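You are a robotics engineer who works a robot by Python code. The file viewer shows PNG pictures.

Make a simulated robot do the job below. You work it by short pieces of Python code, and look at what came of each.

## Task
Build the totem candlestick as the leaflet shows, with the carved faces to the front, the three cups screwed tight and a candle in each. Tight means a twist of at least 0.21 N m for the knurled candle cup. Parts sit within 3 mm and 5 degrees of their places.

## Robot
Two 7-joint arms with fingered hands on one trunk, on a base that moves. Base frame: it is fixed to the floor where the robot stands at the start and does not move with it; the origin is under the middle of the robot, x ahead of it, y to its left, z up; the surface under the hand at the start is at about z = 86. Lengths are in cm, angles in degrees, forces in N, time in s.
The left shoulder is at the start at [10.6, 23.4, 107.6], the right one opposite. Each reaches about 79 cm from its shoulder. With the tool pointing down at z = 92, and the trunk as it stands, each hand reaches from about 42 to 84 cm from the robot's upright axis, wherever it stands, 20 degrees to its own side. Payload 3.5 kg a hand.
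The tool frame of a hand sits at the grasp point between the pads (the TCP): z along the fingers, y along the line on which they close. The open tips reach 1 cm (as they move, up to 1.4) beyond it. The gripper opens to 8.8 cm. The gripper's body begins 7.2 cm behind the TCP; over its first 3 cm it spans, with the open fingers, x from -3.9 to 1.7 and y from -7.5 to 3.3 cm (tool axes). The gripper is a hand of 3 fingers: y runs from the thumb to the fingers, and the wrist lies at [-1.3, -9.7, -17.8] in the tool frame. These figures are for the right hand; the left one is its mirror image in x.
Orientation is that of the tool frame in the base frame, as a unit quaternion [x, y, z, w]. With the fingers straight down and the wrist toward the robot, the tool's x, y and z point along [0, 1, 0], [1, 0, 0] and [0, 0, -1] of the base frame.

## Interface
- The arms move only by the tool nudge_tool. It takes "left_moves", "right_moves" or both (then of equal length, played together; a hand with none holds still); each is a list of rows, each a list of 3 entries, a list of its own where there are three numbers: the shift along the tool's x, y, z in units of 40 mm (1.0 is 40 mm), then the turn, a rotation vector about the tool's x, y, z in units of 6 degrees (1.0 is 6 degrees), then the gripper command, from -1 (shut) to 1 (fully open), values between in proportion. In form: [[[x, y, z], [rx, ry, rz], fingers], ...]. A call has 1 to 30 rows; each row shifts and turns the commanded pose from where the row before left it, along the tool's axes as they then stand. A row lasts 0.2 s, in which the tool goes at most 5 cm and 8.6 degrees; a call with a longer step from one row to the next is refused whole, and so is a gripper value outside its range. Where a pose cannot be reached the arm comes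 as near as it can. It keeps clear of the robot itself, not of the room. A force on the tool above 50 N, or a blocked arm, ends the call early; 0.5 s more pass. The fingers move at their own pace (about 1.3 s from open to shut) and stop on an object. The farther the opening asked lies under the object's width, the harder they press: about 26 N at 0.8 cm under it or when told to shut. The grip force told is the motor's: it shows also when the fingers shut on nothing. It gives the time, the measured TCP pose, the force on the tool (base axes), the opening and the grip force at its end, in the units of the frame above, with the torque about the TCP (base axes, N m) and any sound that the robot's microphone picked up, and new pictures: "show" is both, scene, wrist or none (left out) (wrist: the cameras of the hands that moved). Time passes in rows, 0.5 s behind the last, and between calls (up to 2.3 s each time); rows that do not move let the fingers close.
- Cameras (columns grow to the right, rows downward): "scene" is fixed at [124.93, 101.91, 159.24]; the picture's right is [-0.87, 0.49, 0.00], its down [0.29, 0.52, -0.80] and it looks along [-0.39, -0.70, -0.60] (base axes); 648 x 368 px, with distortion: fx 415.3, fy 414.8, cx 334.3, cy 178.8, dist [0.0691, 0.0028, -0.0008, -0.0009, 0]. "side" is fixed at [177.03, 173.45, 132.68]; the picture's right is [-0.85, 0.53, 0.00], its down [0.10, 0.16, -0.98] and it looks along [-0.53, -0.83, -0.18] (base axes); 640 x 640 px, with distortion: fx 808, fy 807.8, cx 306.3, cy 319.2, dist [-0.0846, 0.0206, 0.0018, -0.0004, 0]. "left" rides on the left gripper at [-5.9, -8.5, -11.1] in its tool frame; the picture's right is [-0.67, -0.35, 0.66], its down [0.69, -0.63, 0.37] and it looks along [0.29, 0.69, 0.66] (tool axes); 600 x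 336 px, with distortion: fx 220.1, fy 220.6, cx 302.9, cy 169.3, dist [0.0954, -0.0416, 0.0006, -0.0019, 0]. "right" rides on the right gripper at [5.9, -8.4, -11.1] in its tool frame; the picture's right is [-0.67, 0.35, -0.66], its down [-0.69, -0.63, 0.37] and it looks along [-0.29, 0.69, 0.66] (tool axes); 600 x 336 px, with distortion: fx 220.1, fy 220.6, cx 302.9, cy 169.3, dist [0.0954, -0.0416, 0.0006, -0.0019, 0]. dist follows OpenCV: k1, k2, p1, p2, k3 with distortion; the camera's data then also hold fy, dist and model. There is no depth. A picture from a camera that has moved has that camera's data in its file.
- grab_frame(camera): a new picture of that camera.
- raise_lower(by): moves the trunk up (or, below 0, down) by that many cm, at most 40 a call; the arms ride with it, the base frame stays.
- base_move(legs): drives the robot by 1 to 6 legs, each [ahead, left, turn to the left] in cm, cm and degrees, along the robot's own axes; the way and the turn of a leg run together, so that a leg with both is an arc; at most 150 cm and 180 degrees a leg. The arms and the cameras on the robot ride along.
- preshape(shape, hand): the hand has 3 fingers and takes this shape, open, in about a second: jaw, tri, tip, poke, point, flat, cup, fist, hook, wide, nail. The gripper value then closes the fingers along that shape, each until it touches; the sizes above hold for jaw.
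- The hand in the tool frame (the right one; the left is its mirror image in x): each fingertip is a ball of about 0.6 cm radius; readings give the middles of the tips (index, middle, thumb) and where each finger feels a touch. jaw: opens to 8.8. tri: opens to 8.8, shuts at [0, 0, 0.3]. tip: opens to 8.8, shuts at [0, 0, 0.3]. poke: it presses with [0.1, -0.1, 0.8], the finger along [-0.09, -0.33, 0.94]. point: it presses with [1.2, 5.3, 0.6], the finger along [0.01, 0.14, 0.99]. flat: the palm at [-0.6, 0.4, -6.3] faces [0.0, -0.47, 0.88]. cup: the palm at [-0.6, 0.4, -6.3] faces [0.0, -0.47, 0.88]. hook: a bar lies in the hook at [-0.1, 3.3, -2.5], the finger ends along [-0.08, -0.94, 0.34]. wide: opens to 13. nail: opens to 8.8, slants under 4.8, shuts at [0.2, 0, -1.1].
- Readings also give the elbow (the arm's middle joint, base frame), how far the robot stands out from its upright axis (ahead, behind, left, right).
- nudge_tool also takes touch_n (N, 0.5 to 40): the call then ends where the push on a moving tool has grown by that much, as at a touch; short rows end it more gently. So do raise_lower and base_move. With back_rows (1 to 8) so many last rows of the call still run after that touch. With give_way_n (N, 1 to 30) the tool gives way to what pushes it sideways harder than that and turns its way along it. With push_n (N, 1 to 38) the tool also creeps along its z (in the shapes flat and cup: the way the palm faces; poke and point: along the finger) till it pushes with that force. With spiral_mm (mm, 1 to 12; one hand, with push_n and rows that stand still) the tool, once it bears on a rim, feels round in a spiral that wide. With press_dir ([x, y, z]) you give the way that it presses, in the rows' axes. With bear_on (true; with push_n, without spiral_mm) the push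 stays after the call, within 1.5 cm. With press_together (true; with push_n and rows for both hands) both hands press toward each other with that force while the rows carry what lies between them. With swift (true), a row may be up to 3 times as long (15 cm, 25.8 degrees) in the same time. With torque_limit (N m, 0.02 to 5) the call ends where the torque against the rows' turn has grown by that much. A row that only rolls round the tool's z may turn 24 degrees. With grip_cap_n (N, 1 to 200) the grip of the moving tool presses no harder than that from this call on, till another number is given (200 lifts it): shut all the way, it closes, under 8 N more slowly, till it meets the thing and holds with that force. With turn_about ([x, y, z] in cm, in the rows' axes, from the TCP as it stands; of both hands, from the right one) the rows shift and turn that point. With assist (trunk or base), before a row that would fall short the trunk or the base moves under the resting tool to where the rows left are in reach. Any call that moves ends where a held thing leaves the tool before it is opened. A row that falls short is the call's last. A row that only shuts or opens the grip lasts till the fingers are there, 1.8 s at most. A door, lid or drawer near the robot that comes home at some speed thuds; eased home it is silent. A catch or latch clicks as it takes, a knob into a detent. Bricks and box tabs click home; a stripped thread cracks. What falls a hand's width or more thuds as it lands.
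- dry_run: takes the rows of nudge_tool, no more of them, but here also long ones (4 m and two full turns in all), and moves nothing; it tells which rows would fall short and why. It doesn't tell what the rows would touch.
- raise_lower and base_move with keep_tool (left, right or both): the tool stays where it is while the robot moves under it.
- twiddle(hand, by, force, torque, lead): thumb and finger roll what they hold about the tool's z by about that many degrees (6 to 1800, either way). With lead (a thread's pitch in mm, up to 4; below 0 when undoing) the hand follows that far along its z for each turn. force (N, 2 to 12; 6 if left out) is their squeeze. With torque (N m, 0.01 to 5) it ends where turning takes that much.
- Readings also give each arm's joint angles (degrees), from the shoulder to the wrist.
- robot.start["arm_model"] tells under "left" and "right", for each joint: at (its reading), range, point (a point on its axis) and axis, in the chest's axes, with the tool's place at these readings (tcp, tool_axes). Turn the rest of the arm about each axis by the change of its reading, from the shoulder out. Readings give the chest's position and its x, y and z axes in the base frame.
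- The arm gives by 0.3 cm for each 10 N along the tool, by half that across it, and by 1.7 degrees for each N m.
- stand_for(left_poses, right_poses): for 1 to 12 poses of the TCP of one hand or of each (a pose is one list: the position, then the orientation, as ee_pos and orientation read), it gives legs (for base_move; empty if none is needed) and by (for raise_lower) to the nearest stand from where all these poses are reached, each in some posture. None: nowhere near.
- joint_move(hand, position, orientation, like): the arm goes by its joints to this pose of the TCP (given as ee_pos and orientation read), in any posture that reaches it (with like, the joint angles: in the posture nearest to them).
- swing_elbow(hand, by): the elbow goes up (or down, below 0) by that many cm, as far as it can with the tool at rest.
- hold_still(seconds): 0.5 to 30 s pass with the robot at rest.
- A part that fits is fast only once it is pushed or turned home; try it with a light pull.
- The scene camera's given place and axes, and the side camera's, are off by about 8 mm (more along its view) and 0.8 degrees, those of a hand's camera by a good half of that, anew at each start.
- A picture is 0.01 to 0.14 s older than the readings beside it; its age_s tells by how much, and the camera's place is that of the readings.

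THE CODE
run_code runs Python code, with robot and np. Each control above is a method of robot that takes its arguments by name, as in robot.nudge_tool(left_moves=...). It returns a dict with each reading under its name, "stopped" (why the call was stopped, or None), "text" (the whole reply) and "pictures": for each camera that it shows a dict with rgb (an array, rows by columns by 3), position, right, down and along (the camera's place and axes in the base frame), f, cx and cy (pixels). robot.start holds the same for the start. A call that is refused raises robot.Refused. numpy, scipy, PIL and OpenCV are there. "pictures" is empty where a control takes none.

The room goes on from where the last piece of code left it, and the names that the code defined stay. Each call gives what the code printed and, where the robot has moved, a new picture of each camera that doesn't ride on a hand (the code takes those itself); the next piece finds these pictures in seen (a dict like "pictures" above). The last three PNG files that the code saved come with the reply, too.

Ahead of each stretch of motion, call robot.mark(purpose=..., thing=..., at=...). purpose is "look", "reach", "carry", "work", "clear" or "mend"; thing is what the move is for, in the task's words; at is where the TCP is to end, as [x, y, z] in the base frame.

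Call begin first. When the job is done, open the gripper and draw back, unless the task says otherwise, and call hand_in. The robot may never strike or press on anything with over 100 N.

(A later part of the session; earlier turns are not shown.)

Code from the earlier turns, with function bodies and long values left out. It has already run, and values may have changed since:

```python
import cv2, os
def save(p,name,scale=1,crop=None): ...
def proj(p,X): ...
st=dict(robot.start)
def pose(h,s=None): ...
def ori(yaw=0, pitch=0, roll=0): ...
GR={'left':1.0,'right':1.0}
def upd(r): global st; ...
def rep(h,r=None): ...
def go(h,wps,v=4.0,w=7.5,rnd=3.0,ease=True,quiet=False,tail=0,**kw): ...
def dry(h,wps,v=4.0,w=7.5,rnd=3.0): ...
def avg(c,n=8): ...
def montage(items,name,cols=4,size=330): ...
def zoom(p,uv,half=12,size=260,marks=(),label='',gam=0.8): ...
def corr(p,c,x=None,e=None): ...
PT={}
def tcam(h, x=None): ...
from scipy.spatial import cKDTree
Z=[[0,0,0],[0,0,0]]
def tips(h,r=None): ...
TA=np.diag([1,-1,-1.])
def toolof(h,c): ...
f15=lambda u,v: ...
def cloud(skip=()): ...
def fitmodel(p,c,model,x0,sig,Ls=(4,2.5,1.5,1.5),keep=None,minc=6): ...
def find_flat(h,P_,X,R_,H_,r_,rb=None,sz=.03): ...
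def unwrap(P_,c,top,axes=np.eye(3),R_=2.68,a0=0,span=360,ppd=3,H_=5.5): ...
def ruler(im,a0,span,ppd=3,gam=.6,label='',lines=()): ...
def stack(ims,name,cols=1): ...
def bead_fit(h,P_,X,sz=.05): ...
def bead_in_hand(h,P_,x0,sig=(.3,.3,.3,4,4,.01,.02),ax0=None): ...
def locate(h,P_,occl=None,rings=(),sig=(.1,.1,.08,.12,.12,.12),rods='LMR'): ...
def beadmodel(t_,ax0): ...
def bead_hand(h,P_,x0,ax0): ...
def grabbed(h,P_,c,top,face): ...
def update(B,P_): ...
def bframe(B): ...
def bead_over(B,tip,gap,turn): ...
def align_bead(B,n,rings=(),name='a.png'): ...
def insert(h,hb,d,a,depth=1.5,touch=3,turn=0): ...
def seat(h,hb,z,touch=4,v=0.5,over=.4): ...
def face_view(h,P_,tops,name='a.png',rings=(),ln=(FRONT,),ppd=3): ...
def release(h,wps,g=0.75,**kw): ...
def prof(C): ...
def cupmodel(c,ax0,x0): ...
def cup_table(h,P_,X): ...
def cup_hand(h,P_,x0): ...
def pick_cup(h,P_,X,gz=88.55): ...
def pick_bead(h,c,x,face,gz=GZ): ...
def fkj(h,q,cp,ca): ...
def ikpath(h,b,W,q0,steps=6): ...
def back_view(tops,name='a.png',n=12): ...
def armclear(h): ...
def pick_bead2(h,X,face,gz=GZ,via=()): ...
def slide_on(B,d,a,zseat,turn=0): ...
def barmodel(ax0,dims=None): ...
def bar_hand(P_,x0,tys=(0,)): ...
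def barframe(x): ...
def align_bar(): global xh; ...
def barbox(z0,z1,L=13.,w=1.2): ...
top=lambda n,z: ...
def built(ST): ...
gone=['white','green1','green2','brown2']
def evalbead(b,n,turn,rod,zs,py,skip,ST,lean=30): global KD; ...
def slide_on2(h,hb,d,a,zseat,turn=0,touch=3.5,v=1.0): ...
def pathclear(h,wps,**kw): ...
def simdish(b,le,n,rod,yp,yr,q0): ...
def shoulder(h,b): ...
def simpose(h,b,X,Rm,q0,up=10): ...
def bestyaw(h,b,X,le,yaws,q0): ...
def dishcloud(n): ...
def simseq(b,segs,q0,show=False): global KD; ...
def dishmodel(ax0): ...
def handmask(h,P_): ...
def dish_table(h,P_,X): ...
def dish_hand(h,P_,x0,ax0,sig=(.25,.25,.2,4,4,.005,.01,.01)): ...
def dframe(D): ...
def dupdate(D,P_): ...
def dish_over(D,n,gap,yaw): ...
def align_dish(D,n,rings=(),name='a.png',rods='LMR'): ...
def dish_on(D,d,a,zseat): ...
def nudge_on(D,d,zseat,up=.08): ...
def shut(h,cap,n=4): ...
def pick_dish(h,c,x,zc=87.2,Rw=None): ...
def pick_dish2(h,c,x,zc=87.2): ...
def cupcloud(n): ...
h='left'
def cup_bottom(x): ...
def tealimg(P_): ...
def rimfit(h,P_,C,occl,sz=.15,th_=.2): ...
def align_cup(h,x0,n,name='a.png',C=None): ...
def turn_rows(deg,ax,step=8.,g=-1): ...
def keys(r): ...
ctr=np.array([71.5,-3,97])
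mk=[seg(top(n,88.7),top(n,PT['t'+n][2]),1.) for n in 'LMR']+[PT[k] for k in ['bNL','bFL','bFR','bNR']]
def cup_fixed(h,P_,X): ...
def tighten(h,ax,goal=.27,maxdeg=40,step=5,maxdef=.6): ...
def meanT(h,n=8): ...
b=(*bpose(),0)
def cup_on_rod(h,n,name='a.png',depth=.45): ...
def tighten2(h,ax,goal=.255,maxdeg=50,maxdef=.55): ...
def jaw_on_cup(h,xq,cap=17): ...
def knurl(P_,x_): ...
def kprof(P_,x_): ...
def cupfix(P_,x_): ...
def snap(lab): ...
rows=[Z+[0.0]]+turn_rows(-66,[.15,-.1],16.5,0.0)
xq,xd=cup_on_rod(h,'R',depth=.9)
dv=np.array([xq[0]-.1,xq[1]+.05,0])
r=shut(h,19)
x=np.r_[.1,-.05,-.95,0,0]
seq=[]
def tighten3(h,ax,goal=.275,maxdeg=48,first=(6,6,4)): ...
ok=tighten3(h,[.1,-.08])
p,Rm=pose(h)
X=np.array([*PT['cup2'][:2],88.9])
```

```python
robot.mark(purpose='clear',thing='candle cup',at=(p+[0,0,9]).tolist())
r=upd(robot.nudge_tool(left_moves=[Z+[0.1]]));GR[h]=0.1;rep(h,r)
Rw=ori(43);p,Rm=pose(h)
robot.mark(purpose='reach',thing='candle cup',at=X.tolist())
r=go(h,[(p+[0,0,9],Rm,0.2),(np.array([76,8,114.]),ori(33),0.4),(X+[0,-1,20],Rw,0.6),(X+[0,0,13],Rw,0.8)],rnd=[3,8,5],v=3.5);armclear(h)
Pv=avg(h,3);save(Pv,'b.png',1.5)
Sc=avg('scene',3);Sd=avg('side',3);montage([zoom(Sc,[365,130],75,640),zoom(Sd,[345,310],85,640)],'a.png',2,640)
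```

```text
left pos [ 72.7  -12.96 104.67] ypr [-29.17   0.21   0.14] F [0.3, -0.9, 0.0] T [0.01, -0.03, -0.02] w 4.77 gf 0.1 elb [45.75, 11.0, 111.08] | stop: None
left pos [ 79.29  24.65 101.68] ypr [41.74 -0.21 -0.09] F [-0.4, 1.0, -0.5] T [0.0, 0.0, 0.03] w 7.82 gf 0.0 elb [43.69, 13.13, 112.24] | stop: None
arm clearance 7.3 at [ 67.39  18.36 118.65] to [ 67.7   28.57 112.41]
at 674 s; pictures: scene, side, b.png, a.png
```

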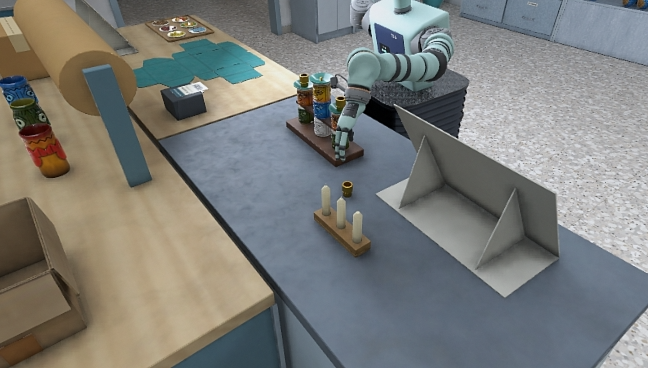

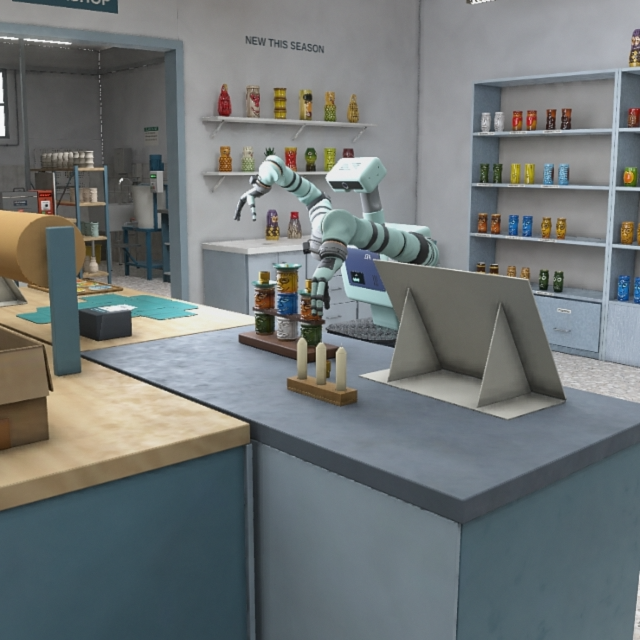

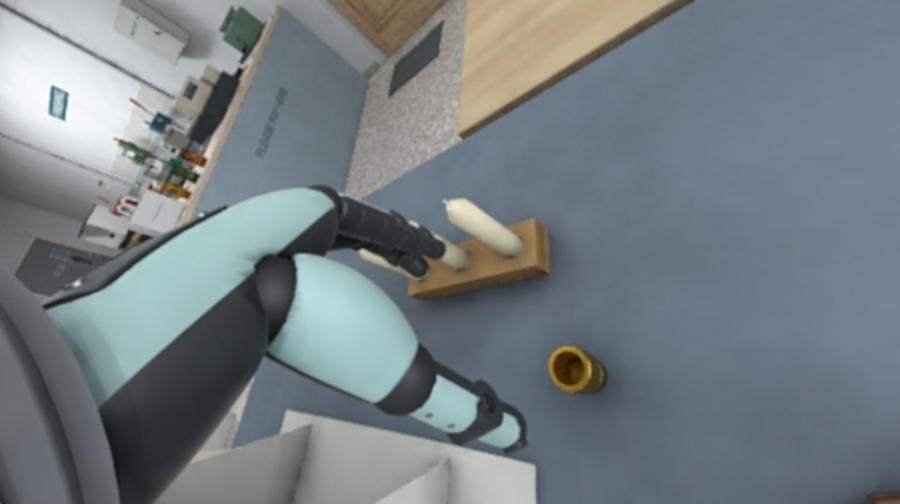

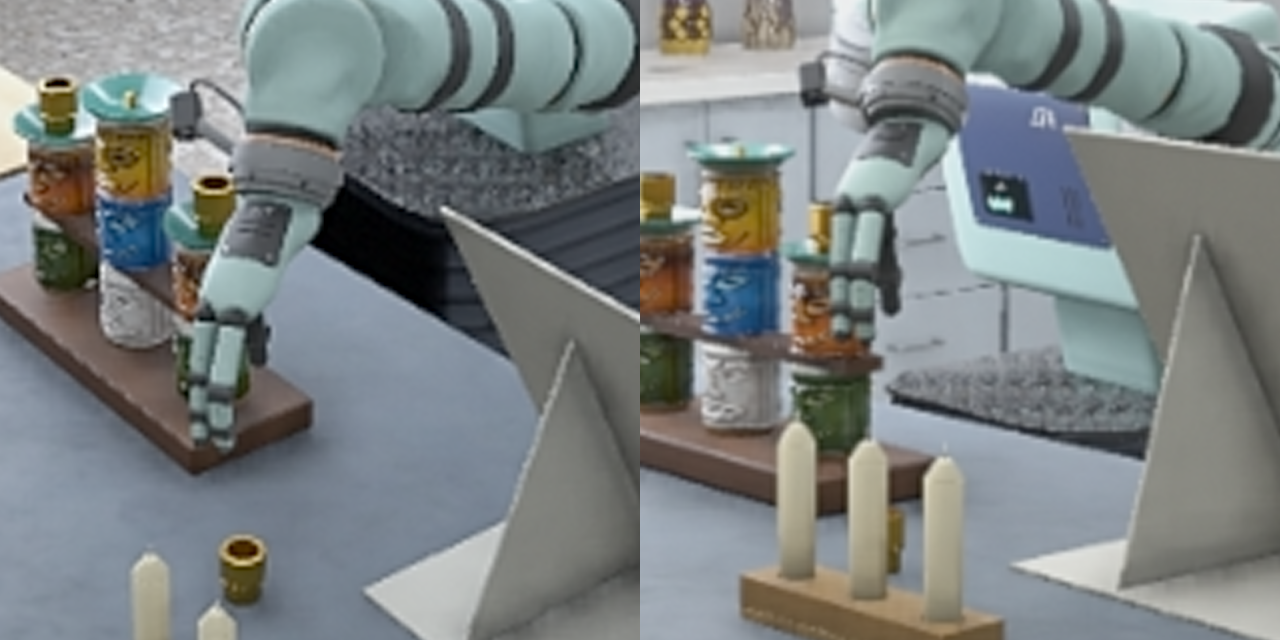

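```python
c,x,e,q=cup_table(h,Pv,np.array([*PT['cup2'][:2],89.68]));print(x,q,len(e))
r=upd(robot.preshape(shape='tip',hand=h));GR[h]=1
r=go(h,[(np.array([x[0],x[1],92.3]),Rw,0.3)],v=2.5,touch_n=8);armclear(h);assert not r['stopped']
Pv=avg(h,4);c,x,e,q=cup_table(h,Pv,x[:3]);print(x,q,len(e));pt,Rt=toolof(h,c);p,Rm=pose(h)
dp=np.array([x[0],x[1],x[2]-1.05])-(pt+Rt@[.06,-.03,.25]);print(dp);assert np.hypot(*dp[:2])<.8
r=go(h,[(p+dp+[0,0,1.8],Rm,0.05),(p+dp,Rm,0.0)],v=1.2,rnd=.8,touch_n=5);armclear(h);assert not r['stopped']
xc,e,q=cup_hand(h,avg(h,3),[0,0,-.8,0,0]);print('before closing',xc,q)
r=shut(h,9,n=1);tips(h,r)
Pb=avg(h,3);xc,e,q=cup_hand(h,Pb,xc);print(xc,q,len(e))
montage([zoom(Pb,proj(tcam(h),xc[:3]+[0,0,1.5])[0],45,600,[e],gam=.75)],'a.png',1,600)
```

```text
[78.43 25.05 89.76 -0.    0.  ] 0.2866265640169894 88
left pos [78.38 24.78 92.32] ypr [43.08 -0.21 -0.09] F [-0.3, 0.4, 0.2] T [0.01, 0.03, -0.05] w 5.64 gf 0.1 elb [41.69, 15.42, 108.75] | stop: None
arm clearance 5.1 at [ 68.47  18.87 110.24] to [ 66.66  28.46 110.65]
[78.37 25.02 89.87  0.   -0.  ] 0.15523748008259267 96
[ 0.19 -0.02 -3.32]
left pos [78.58 24.98 89.14] ypr [43.08 -0.21 -0.09] F [-0.4, -0.2, -0.2] T [0.0, 0.01, -0.01] w 4.4 gf 0.1 elb [42.05, 15.5, 107.4] | stop: None
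arm clearance 4.9 at [ 68.65  18.86 107.13] to [ 70.49  10.54 102.7 ]
before closing [-0.01 -0.06 -0.65 -0.19  0.36] 0.20574406598503212
left pos [78.57 25.   89.14] ypr [43.08 -0.21 -0.09] F [-0.1, 0.2, -0.8] T [-0.01, 0.03, 0.0] w 2.43 gf 8.9 elb [42.05, 15.5, 107.4] | stop: None
tips tool [[-0.15, 1.86, 0.22], [0.72, -0.28, -4.39], [-0.01, -1.83, 0.2]] base [[80.03, 26.16, 88.91], [77.88, 25.35, 93.53], [77.24, 23.74, 88.95]]
touch tool [[0.01, 1.46, 0.36], None, [-0.06, -1.36, 0.13]] base [[79.63, 26.0, 88.77], None, [77.62, 24.03, 89.02]]
[-0.06 -0.09 -0.64 -0.08  0.32] 0.24706938622134944 75
at 682 s; pictures: scene, side, a.png
```

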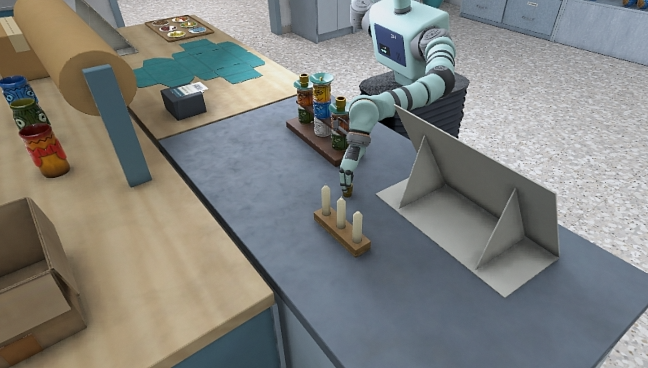

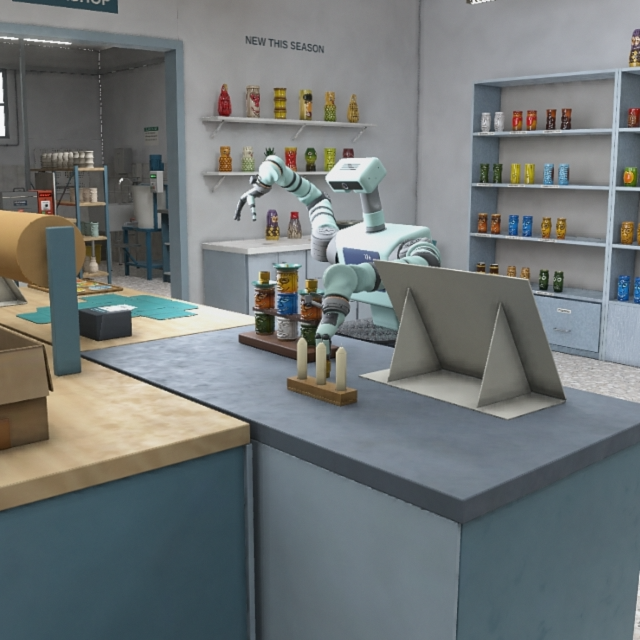

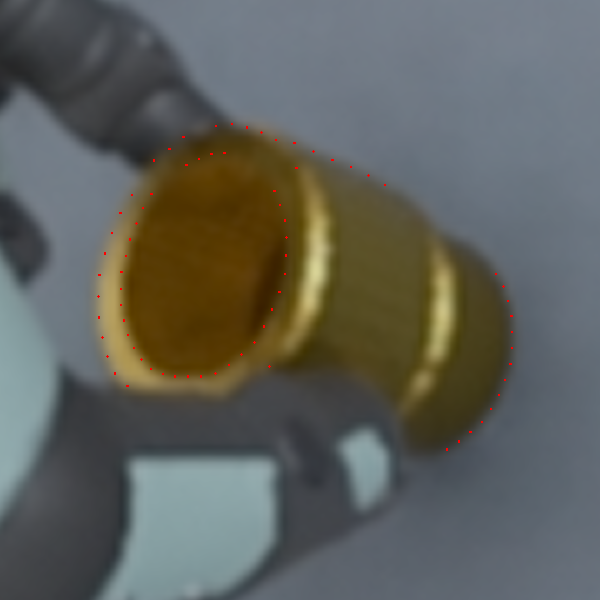

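```python
p,Rm=pose(h);Rn=ori(40);tp=PT['tM']+[0,0,.8]-Rn@cup_bottom(xc)+[-.1,.05,0]
W=[(p+[0,-.3,19],Rm),(np.array([75,9,tp[2]+2.5]),Rn),(tp+[0,0,2],Rn),(tp,Rn)]
pathclear(h,W,v=3,rnd=[5,6,1.3]);rr=dry(h,W,v=3,rnd=[5,6,1.3]);assert 'every row is in reach' in rr['text']
robot.mark(purpose='carry',thing='candle cup',at=[*PT['tM'][:2],110.9])
r=go(h,W,v=3,rnd=[5,6,1.3],tail=1);print(tp,st["left joints allow a turn about the tool's z of"]);armclear(h)
x,d,a,Pa=align_cup(h,xc,'M')
```

```text
hand clearance [(4.2, 4), (4.4, 4), (4.7, 1), (4.4, 1), (5.1, 1), (5.8, 2), (7.4, 2), (9.6, 2), (11.1, 3), (12.1, 5), (12.2, 5), (12.2, 5), (11.4, 5), (10.9, 5), (9.8, 6), (8.3, 6), (7.0, 6), (5.6, 6)]
18 every row is in reach
left fingertips at the last pose, as now bent (base frame): [[72.8, -2.0, 111.6], [70.7, -2.8, 116.2], [70.0, -4.2, 111.6]]
left pos [ 71.38  -3.09 111.88] ypr [40.05  0.16  0.2 ] F [0.0, -0.2, -1.5] T [0.01, -0.03, -0.02] w 2.36 gf 9.3 elb [43.21, 10.49, 120.14] | stop: None
[ 71.44  -2.99 112.12] [120.0, -60.0]
arm clearance 16.8 at [ 57.83  -3.55 127.22] to [ 67.82  -3.15 108.2 ]
in hand [-0.06 -0.06 -0.6   0.67 -0.52] 0.16 84 bottom [-0.02 -0.1   3.08]
dish [ 71.25  -2.97 108.34   0.01] 0.19 60 offset [ 0.04  0.12 -0.44] axis [ 0.01 -0.01  1.  ]
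at 687 s; pictures: scene, side, a.png
```

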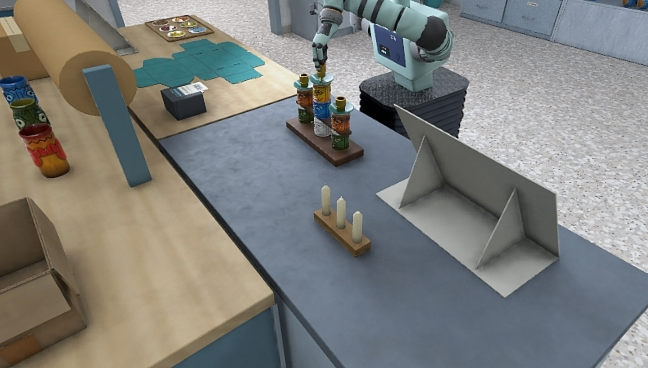

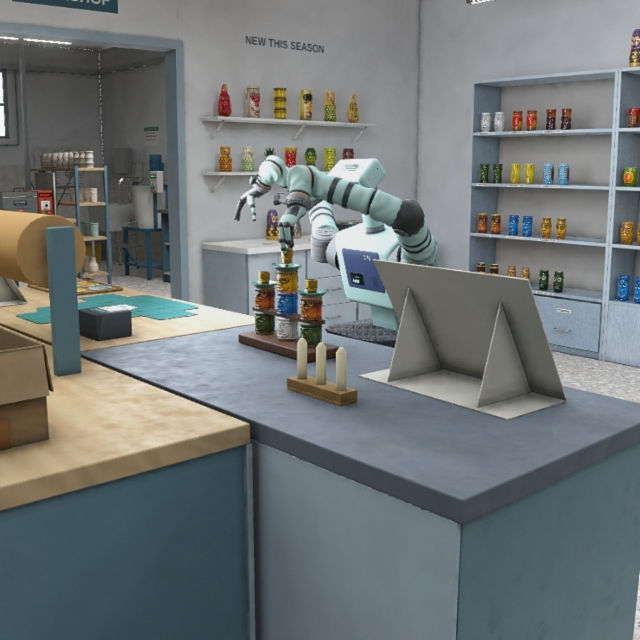

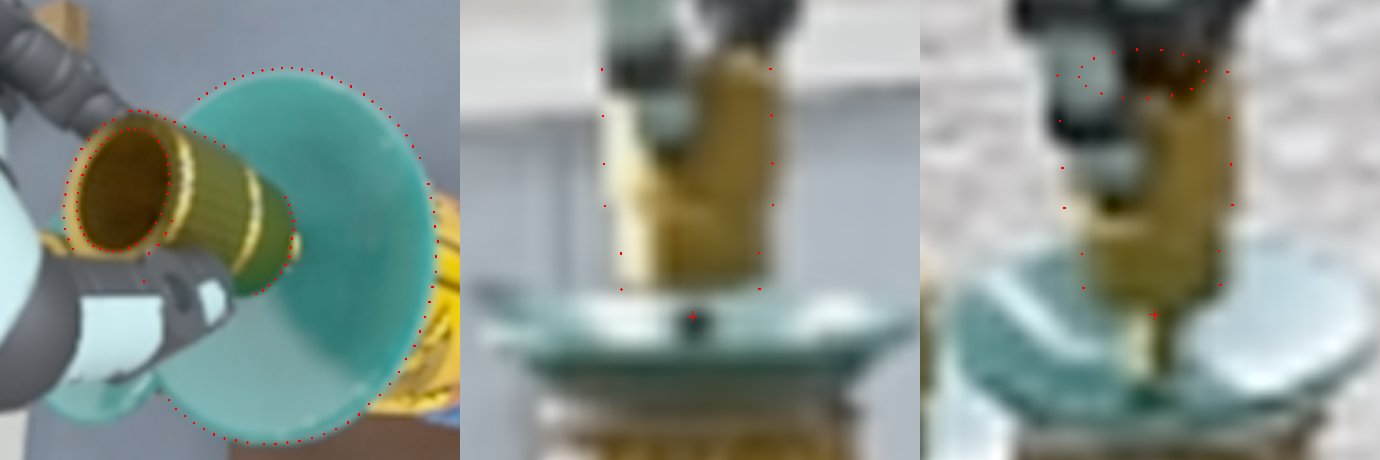

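```python
p,Rm=pose(h);dx=np.array([.06,.05,0])
r=go(h,[(p+dx+[0,0,-.2],Rm),(p+dx+[0,0,-1.2],Rm)],v=0.2,rnd=0,touch_n=2);print(pose(h)[0]-p)
x,d,a,Pa=align_cup(h,x,'M',name='b.png')
robot.mark(purpose='work',thing='candle cup',at=[*PT['tM'][:2],110.4])
if abs(d[0]+.04)<.15 and abs(d[1]-.08)<.15:
    p0_=pose(h)[0];cb=(x[:3]+cup_bottom(x))/2
    r=upd(robot.nudge_tool(left_moves=turn_rows(24,cb[:2],8),push_n=2.5,torque_limit=0.15));rep(h,r);print(pose(h)[0]-p0_);tips(h,r)
    x,d,a,Pa=align_cup(h,x,'M')
```

```text
left pos [ 71.46  -3.08 111.02] ypr [39.84  0.16  0.2 ] F [-0.7, -0.1, -0.8] T [-0.01, -0.01, -0.04] w 2.35 gf 8.6 elb [43.04, 10.78, 119.75] | stop: stopped in row 8 (left hand): the force on the tool changed by as much as was asked; the commanded pose now lies on the row's line, as far along as the tool got
[ 0.08  0.01 -0.86]
in hand [-0.04 -0.07 -0.6   0.51  0.28] 0.17 81 bottom [-0.05 -0.1   3.08]
dish [ 71.29  -2.94 108.41   0.01] 0.19 58 offset [-0.06  0.11  0.48] axis [0. 0. 1.]
left pos [ 71.49  -3.07 110.97] ypr [15.85 -0.14  0.18] F [-0.4, -1.5, 1.3] T [0.0, -0.01, 0.05] w 2.33 gf 9.0 elb [42.23, 13.05, 116.76] | stop: None
[ 0.03  0.01 -0.05]
tips tool [[0.0, 1.8, 0.29], [0.76, -0.29, -4.91], [-0.01, -1.83, 0.2]] base [[73.22, -2.58, 110.68], [71.02, -2.43, 115.88], [69.73, -3.58, 110.77]]
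touch tool [[0.03, 1.46, 0.38], None, [-0.17, -1.37, 0.2]] base [[72.89, -2.64, 110.59], None, [70.22, -3.61, 110.77]]
in hand [-0.01 -0.04 -0.63  0.29  0.73] 0.17 79 bottom [-0.06 -0.06  3.05]
dish [ 71.24  -2.95 108.1   -0.  ] 0.21 55 offset [-0.04  0.08  0.48] axis [0.   0.01 1.  ]
at 690 s; pictures: scene, side, b.png, a.png
```

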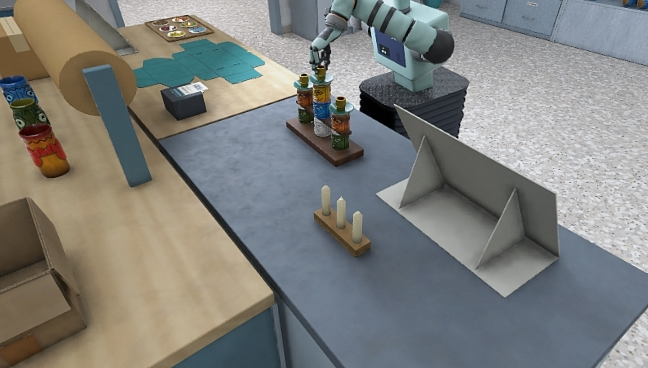

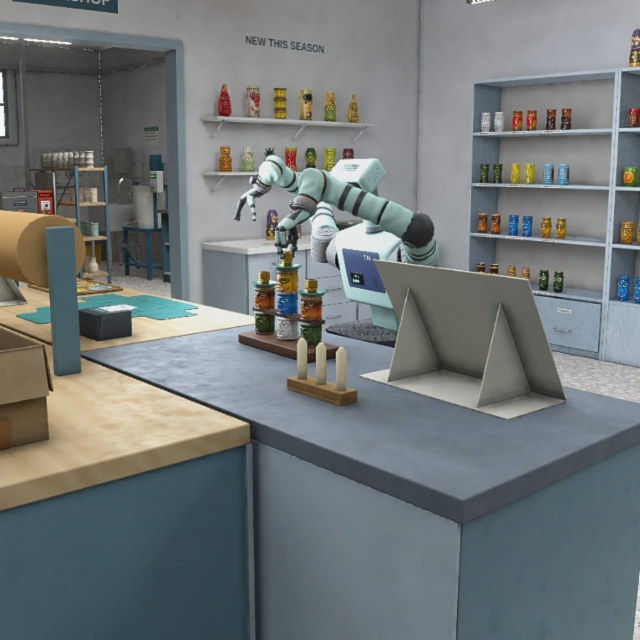

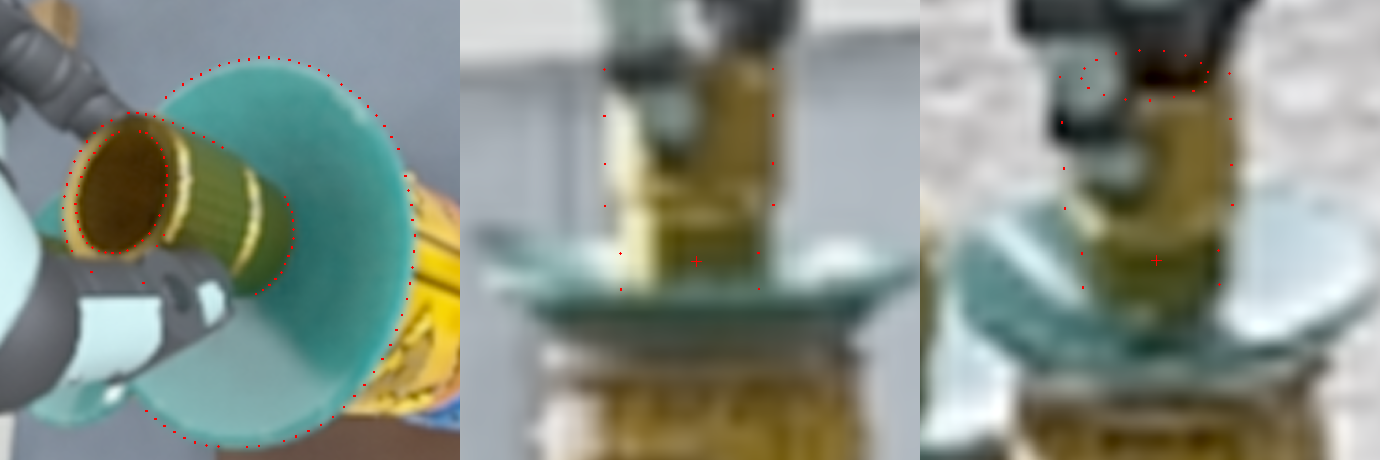

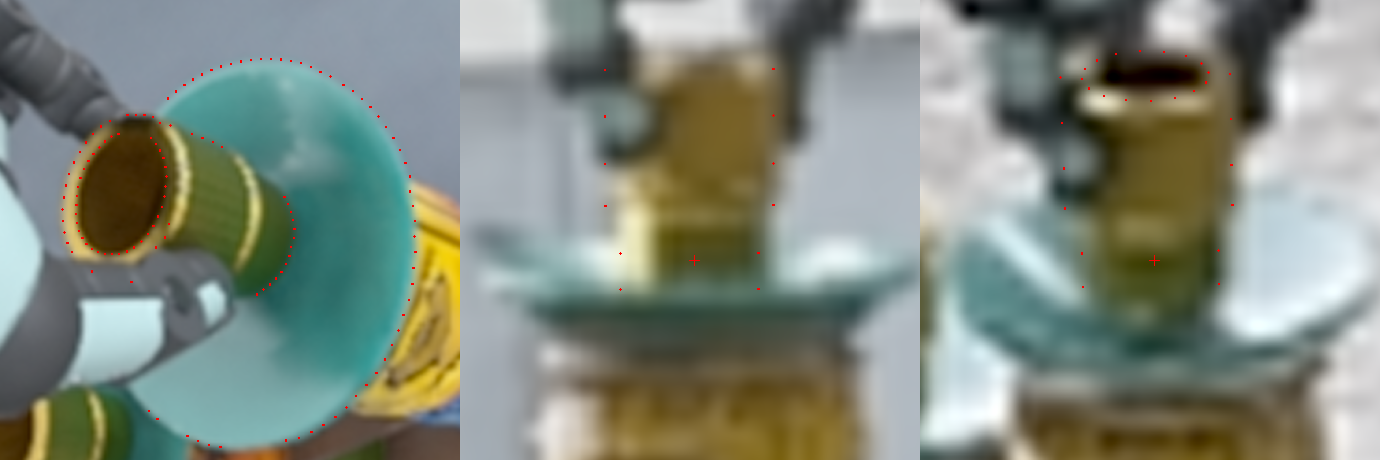

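```python
p0_=pose(h)[0]
r=upd(robot.twiddle(hand=h,by=1800,force=10,torque=0.12,lead=1.25));rep(h,r);print(pose(h)[0]-p0_);print(keys(r))
xq,xd=cup_on_rod(h,'M',depth=.85)
back_view({'yellow':top('M',106.8),'blue':top('M',101.3)},name='b.png')
```

```text
left pos [ 71.47  -3.02 110.6 ] ypr [16.1  -0.07  0.09] F [-0.5, 0.4, 0.3] T [-0.02, 0.01, 0.01] w 2.82 gf 0.1 elb [42.25, 13.33, 117.05] | stop: None
[-0.02  0.05 -0.37]
['clock: 749.7', 'left_ee_pos: [71.47, -3.02, 110.6]', 'left_wrist_force: [-0.5, 0.4, 0.3]', 'left_wrist_torque: [-0.02, 0.01, 0.01]', 'left_gripper_width: 2.82', 'left_gripper_force: 0.1', 'left_fingertips: [[-0.71, 2.04, 0.34], [0.7, -0.23, -4.3], [0.72, -1.98, 0.34]]', 'left_joint angles: [108.8, 74.8, -59.5, 94.6, 114.2, -114.3, 94.4]', 'fingers rolled: 1091.0', 'strokes: 30']
dish [ 0.01 -0.09  2.43] 0.19 cup [-0.08 -0.12 -0.51] 0.14 87 top over rim 2.94
at 750 s; pictures: scene, side, a.png, b.png
```

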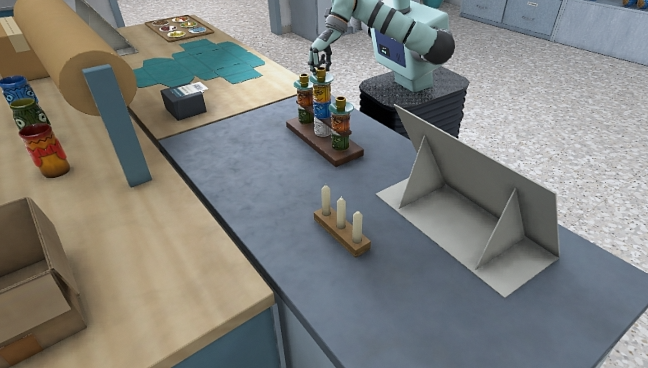

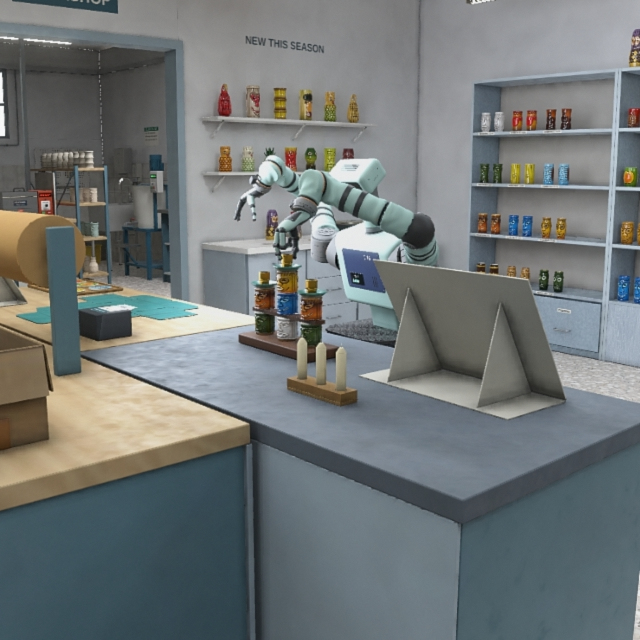

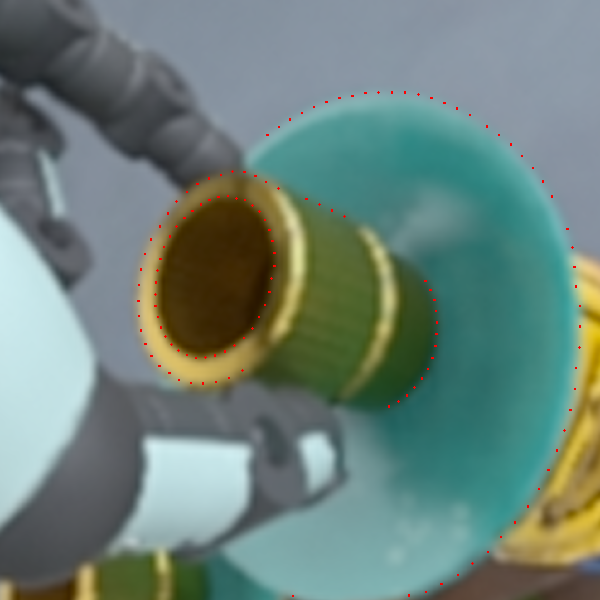

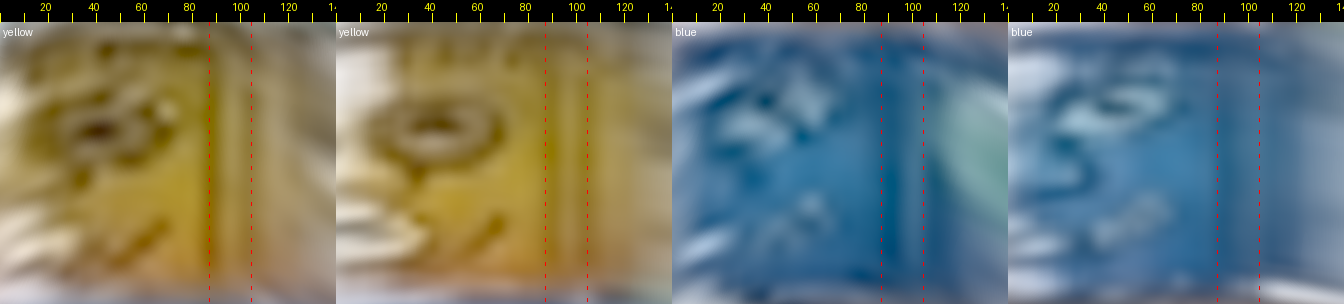

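```python
p0_=pose(h)[0]
r=upd(robot.twiddle(hand=h,by=400,force=10,torque=0.12,lead=1.25));rep(h,r);print(pose(h)[0]-p0_);print(keys(r))
xq,xd=cup_on_rod(h,'M',depth=.85)
```

```text
left pos [ 71.49  -3.01 110.58] ypr [16.1  -0.07  0.09] F [0.4, 0.6, -0.8] T [0.0, 0.05, -0.02] w 2.35 gf 0.0 elb [42.25, 13.33, 117.05] | stop: the twist at the wrist rose to the torque asked for
[ 0.02  0.01 -0.02]
['clock: 755.0', 'left_ee_pos: [71.49, -3.01, 110.58]', 'left_wrist_force: [0.4, 0.6, -0.8]', 'left_mean force: [-2.39, 0.22, 0.2]', 'left_wrist_torque: [0.0, 0.05, -0.02]', 'left_gripper_width: 2.35', 'left_gripper_force: 0.0', 'left_fingertips: [[-0.59, 2.19, 0.35], [0.7, -0.23, -4.3], [0.81, -2.01, 0.4]]', 'left_joint angles: [108.8, 74.8, -59.6, 94.6, 114.2, -114.3, 94.4]', 'fingers rolled: 37.0', 'strokes: 1', 'stopped: the twist at the wrist rose to the torque asked for']
dish [ 0.01 -0.12  2.39] 0.16 cup [-0.07 -0.13 -0.52] 0.15 85 top over rim 2.91
at 755 s; pictures: scene, side, a.png
```

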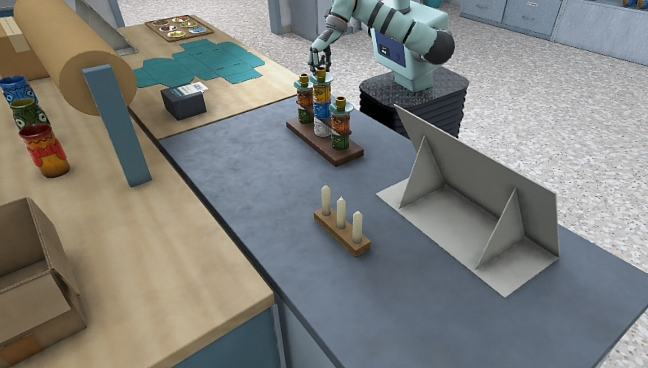

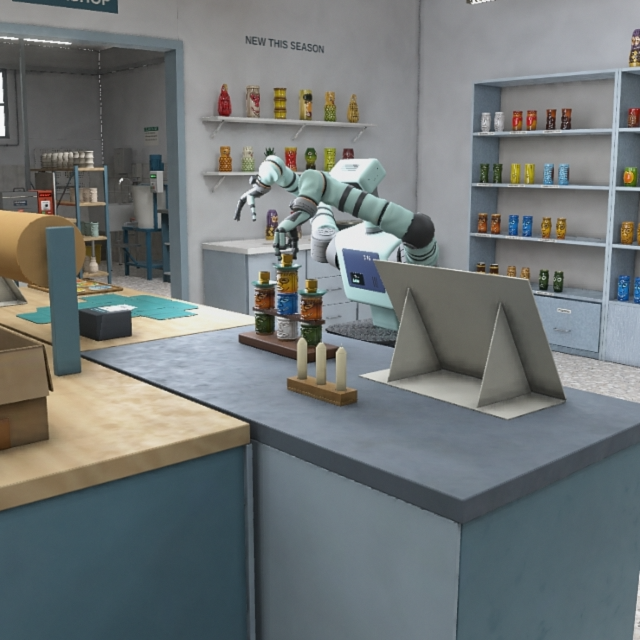

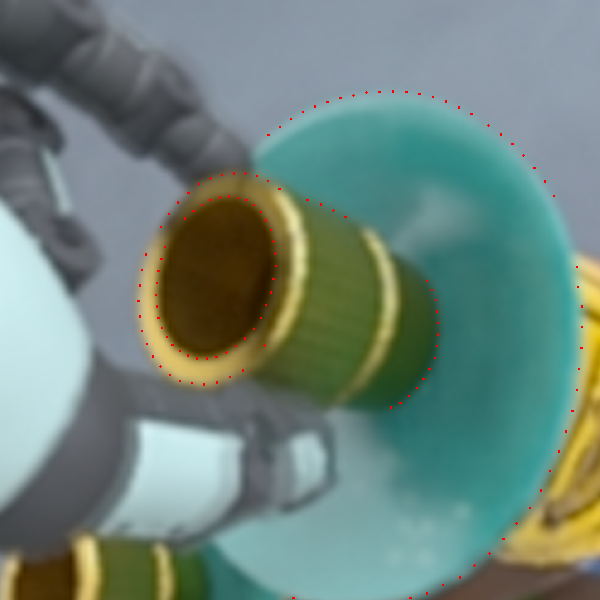

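```python
p,Rm=pose(h);axis=p+Rm@[xq[0],xq[1],0];ztop=(p+Rm@xq)[2];Rw=ori(48)
tg=np.array([axis[0],axis[1],ztop-.95])-Rw@[.12,-.08,0]
r=go(h,[(p+[0,0,1.2],Rm,0.2),(tg+[0,0,2.2],Rw,0.5)],v=2,w=8,rnd=.5)
r=upd(robot.preshape(shape='jaw',hand=h));GR[h]=1
xq,xd=cup_on_rod(h,'M',depth=.9);p,Rm=pose(h)
r=go(h,[(p+Rm@[xq[0]-.12,xq[1]+.08,xq[2]+.95],Rm,0.0)],v=0.6)
r=shut(h,18);tips(h,r);x=np.r_[.1,-.05,-.95,0,0];seq=[];snap('0')
assert all(t is not None for t in r['left_touch']) and abs(seq[-1][1][0]-.1)<.2
def tighten4(h,ax,goal=.27,maxdeg=100):
    tot=0;Ts=[0]
    while tot<maxdeg:
        m=np.mean(Ts[-2:]);step=9 if m<.19 else 6
        F=np.array(st[h+'_wrist_force']);F[2]=0;rel=pose(h)[1].T@F*.025*(np.linalg.norm(F)>2.3)
        rows=[[list(a_),list(b_),g_] for a_,b_,g_ in turn_rows(step,ax,3)];rows[0][0]=(np.array(rows[0][0])+rel/4).tolist()
        r=upd(robot.nudge_tool(**{h+'_moves':rows}));tot+=step;snap(f'+{tot}');Ts.append(st[h+'_wrist_torque'][2])
        if r['stopped'] or r.get('heard'): print(r['stopped'],r.get('heard'));return False
        if np.hypot(*st[h+'_wrist_force'][:2])>5.5 or abs(st[h+'_fingertips'][2][0])>.6: return False
        if Ts[-1]>=.33 or (len(Ts)>3 and np.mean(Ts[-3:])>=goal): return True
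    return False
ok=tighten4(h,[.12,-.1]);print(ok);rep(h);print(st["left joints allow a turn about the tool's z of"])
```

```text
left pos [ 71.63  -3.18 112.34] ypr [48.16  0.28  0.23] F [0.6, -0.1, -0.5] T [0.02, 0.02, 0.03] w 6.66 gf 0.0 elb [43.25, 8.64, 121.47] | stop: None
dish [ 0.22 -0.14  4.08] 0.2 cup [ 0.09 -0.21  1.18] 0.12 88 top over rim 2.9
left pos [ 71.57  -3.24 110.09] ypr [47.91  0.32  0.12] F [-0.1, 0.3, 1.1] T [-0.01, 0.0, -0.02] w 5.14 gf 0.1 elb [43.68, 9.29, 120.65] | stop: None
left pos [ 71.6   -3.2  110.06] ypr [47.91  0.32  0.12] F [2.2, 0.0, 0.9] T [0.04, -0.05, 0.0] w 2.02 gf 17.9 elb [43.68, 9.29, 120.65] | stop: None
tips tool [[-0.61, 1.58, 0.32], [0.9, 1.73, 0.41], [0.06, -1.83, 0.12]] base [[73.11, -2.43, 109.75], [72.09, -1.31, 109.66], [70.33, -4.52, 109.93]]
touch tool [[-0.52, 1.33, 0.34], [0.75, 1.37, 0.38], [-0.02, -1.3, 0.19]] base [[72.88, -2.56, 109.73], [71.96, -1.68, 109.69], [70.74, -4.18, 109.86]]
0 T [0.04, -0.05, 0.0] F [2.2, 0.0, 0.9] cup [ 0.16 -0.07] knurl phase deg -4.5 amp 0.3 tips x [-0.61  0.9   0.06]
+9 T [0.0, 0.01, 0.08] F [1.7, 2.2, -1.0] cup [ 0.09 -0.11] knurl phase deg -2.8 amp 0.44 tips x [-0.49  1.   -0.35]
+18 T [-0.01, -0.01, 0.2] F [0.2, 0.1, -0.8] cup [ 0.18 -0.15] knurl phase deg 2.1 amp 0.72 tips x [-0.43  1.   -0.35]
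+27 T [0.02, -0.01, 0.25] F [1.4, -0.8, -0.3] cup [ 0.21 -0.15] knurl phase deg 3.6 amp 0.75 tips x [-0.43  1.   -0.15]
+33 T [0.01, -0.04, 0.25] F [0.8, -2.8, 0.7] cup [ 0.24 -0.15] knurl phase deg 3.7 amp 0.66 tips x [-0.43  1.   -0.1 ]
+39 T [0.01, -0.06, 0.23] F [4.1, -2.1, -0.4] cup [ 0.31 -0.13] knurl phase deg -4.9 amp 0.69 tips x [-0.47  1.03 -0.03]
+45 T [0.02, -0.04, 0.26] F [-0.1, -3.4, 0.1] cup [ 0.18 -0.06] knurl phase deg 4.1 amp 0.47 tips x [-0.46  1.03  0.1 ]
+51 T [-0.01, -0.06, 0.15] F [1.2, -5.5, 0.8] cup [0.22 0.06] knurl phase deg -1.2 amp 0.31 tips x [-0.46  0.89  0.05]
False
left pos [ 71.69  -3.83 110.2 ] ypr [-2.76  0.23  0.41] F [1.2, -5.5, 0.8] T [-0.01, -0.06, 0.15] w 1.86 gf 18.5 elb [41.66, 13.9, 115.24] | stop: None
[80.0, -100.0]
at 768 s; pictures: scene, side, a.png
```

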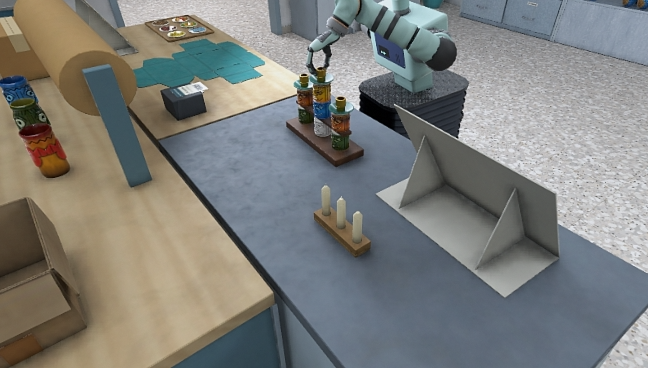

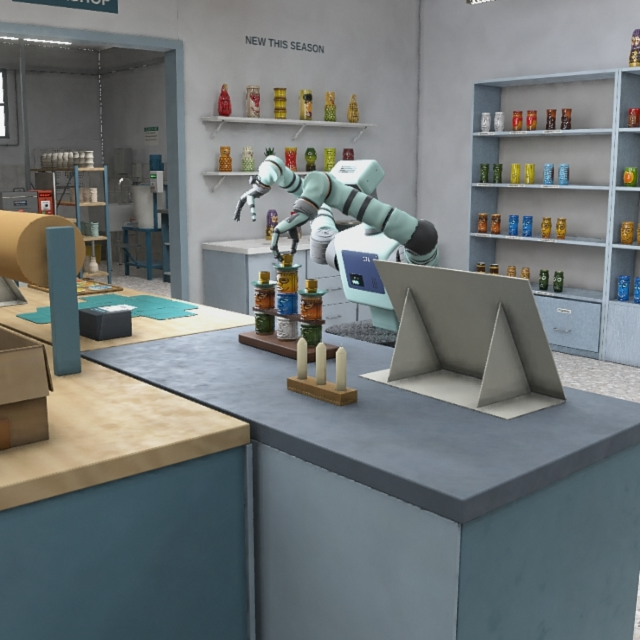

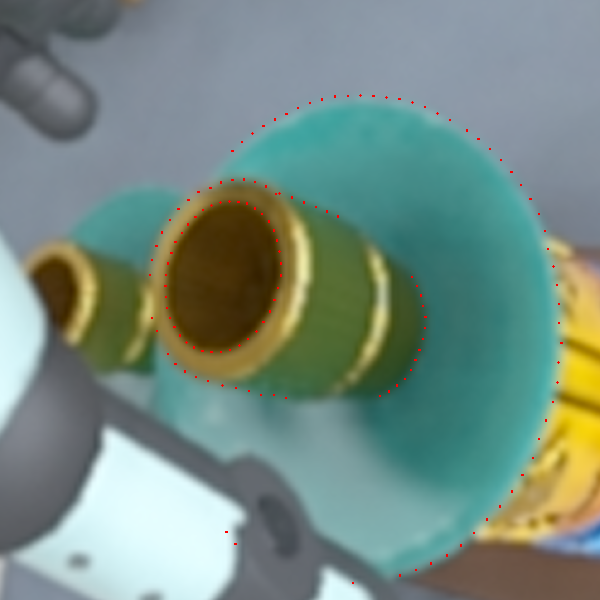

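```python
D3=corr(avg('side',12),'side');S3=corr(avg('scene',12),'scene')
montage([zoom(D3,proj(D3,ctr)[0],66,660,[proj(D3,m) for m in mk]),zoom(S3,proj(S3,ctr)[0],58,660,[proj(S3,m) for m in mk])],'a.png',2,660)
save(seq[-1][0],'b.png',2)
```

```text
at 768 s; pictures: a.png, b.png
```

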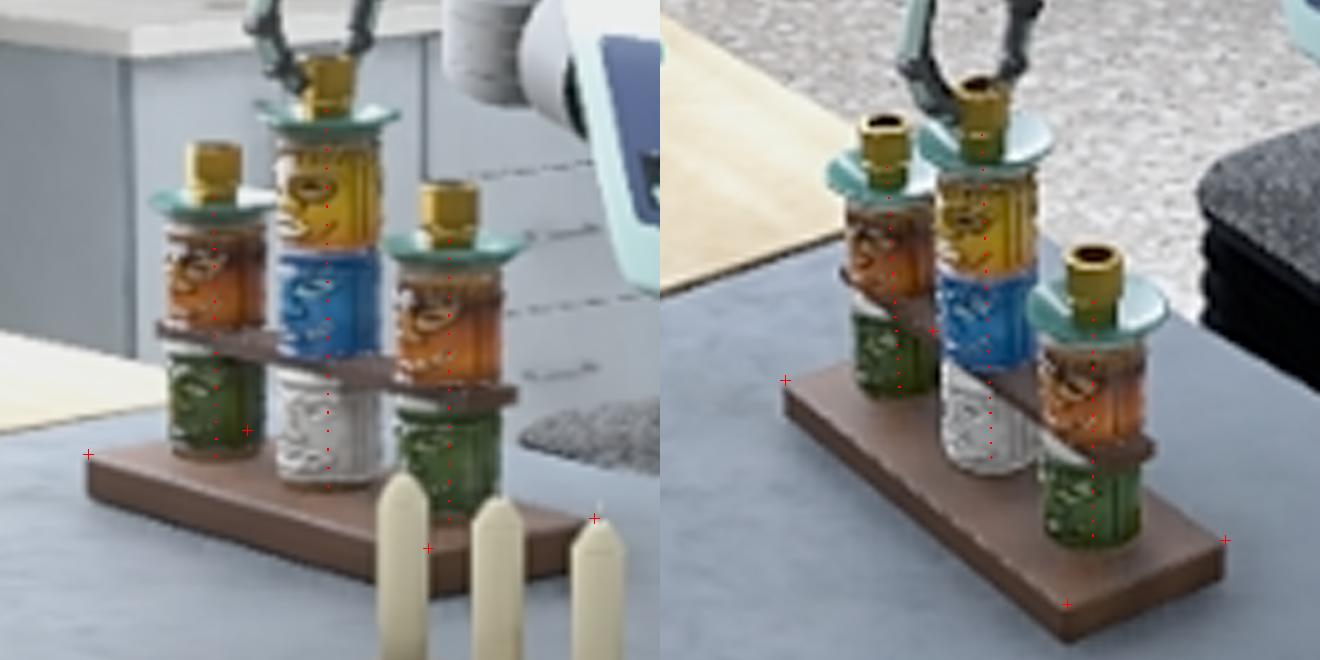

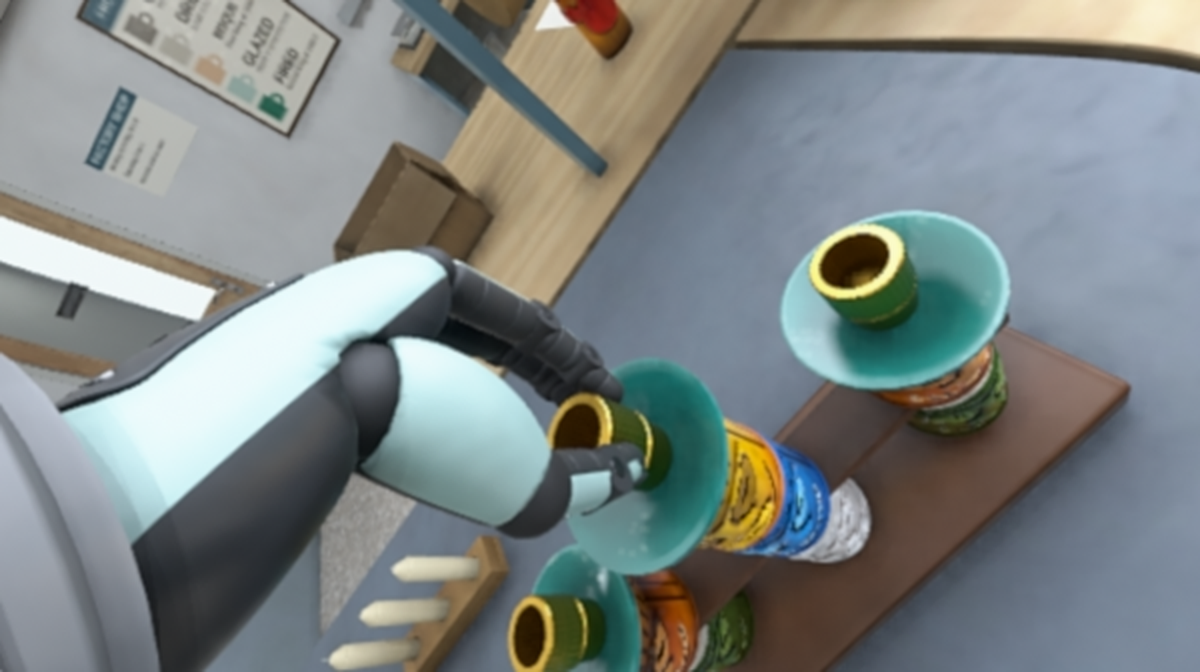

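```python
rows=[Z+[0.05]]+turn_rows(-24,[.5,-.05],12,0.05)
r=upd(robot.nudge_tool(left_moves=rows));GR[h]=0.05;rep(h,r)
xq,xd=cup_on_rod(h,'M',depth=.9);dv=np.array([xq[0]-.05,xq[1]+.08,xq[2]+.95])
r=upd(robot.nudge_tool(left_moves=[[(dv/4).tolist(),[0,0,0],0.05]]))
xq,xd=cup_on_rod(h,'M',depth=.9)
assert abs(xq[0]-.05)<.15 and abs(xq[1]+.08)<.15
r=shut(h,19);tips(h,r);x=np.r_[xq[0],xq[1],-.95,0,0];seq=[];snap('0')
ok=tighten3(h,[xq[0],xq[1]],goal=.28,maxdeg=38,first=(9,9,4));print(ok)
montage([zoom(s[0],proj(tcam(h),x[:3]+[0,0,1.3])[0],40,330,gam=.7) for s in seq[:8]],'b.png',4,330)
```

```text
left pos [ 71.71  -3.59 110.18] ypr [20.93  0.47  0.32] F [-0.5, 0.2, 0.2] T [-0.02, 0.0, 0.0] w 4.65 gf 0.0 elb [42.89, 12.6, 116.94] | stop: None
dish [ 0.61 -0.13  2.08] 0.23 cup [ 0.51 -0.16 -0.87] 0.12 93 top over rim 2.95
dish [ 0.19 -0.05  1.93] 0.21 cup [ 0.1  -0.07 -1.02] 0.13 92 top over rim 2.95
left pos [ 71.44  -3.18 110.08] ypr [20.93  0.47  0.32] F [0.1, -1.1, 0.3] T [0.0, -0.03, -0.03] w 2.27 gf 14.5 elb [42.32, 13.0, 117.28] | stop: None
tips tool [[-0.49, 1.55, 0.3], [0.86, 1.57, 0.33], [0.07, -1.82, 0.18]] base [[73.06, -3.08, 109.79], [72.6, -1.81, 109.77], [69.72, -3.76, 109.89]]
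touch tool [[-0.34, 1.37, 0.36], [0.76, 1.24, 0.3], [0.06, -1.4, 0.17]] base [[72.84, -3.01, 109.73], [72.33, -2.02, 109.79], [70.11, -3.62, 109.9]]
0 T [0.0, -0.03, -0.03] F [0.1, -1.1, 0.3] cup [ 0.16 -0.03] knurl phase deg -4.5 amp 0.59 tips x [-0.49  0.86  0.07]
+9 T [0.03, -0.01, 0.1] F [-0.9, -0.3, 0.2] cup [ 0.05 -0.07] knurl phase deg -2.1 amp 0.81 tips x [-0.4   0.9  -0.31]
+18 T [0.0, -0.03, 0.25] F [1.9, 0.3, -0.2] cup [ 0.09 -0.04] knurl phase deg 0.0 amp 0.86 tips x [-0.4   0.9  -0.44]
+22 T [0.01, -0.04, 0.26] F [1.3, -2.3, -0.2] cup [ 0.1  -0.03] knurl phase deg 0.5 amp 0.69 tips x [-0.49  0.9  -0.3 ]
+26 T [0.01, -0.05, 0.29] F [1.1, -1.3, -0.5] cup [ 0.11 -0.04] knurl phase deg 1.0 amp 0.73 tips x [-0.49  0.9  -0.2 ]
+30 T [-0.03, -0.03, 0.22] F [-0.3, -1.2, -0.3] cup [ 0.06 -0.06] knurl phase deg 1.2 amp 0.52 tips x [-0.47  0.9   0.64]
False
at 777 s; pictures: scene, side, a.png, b.png
```

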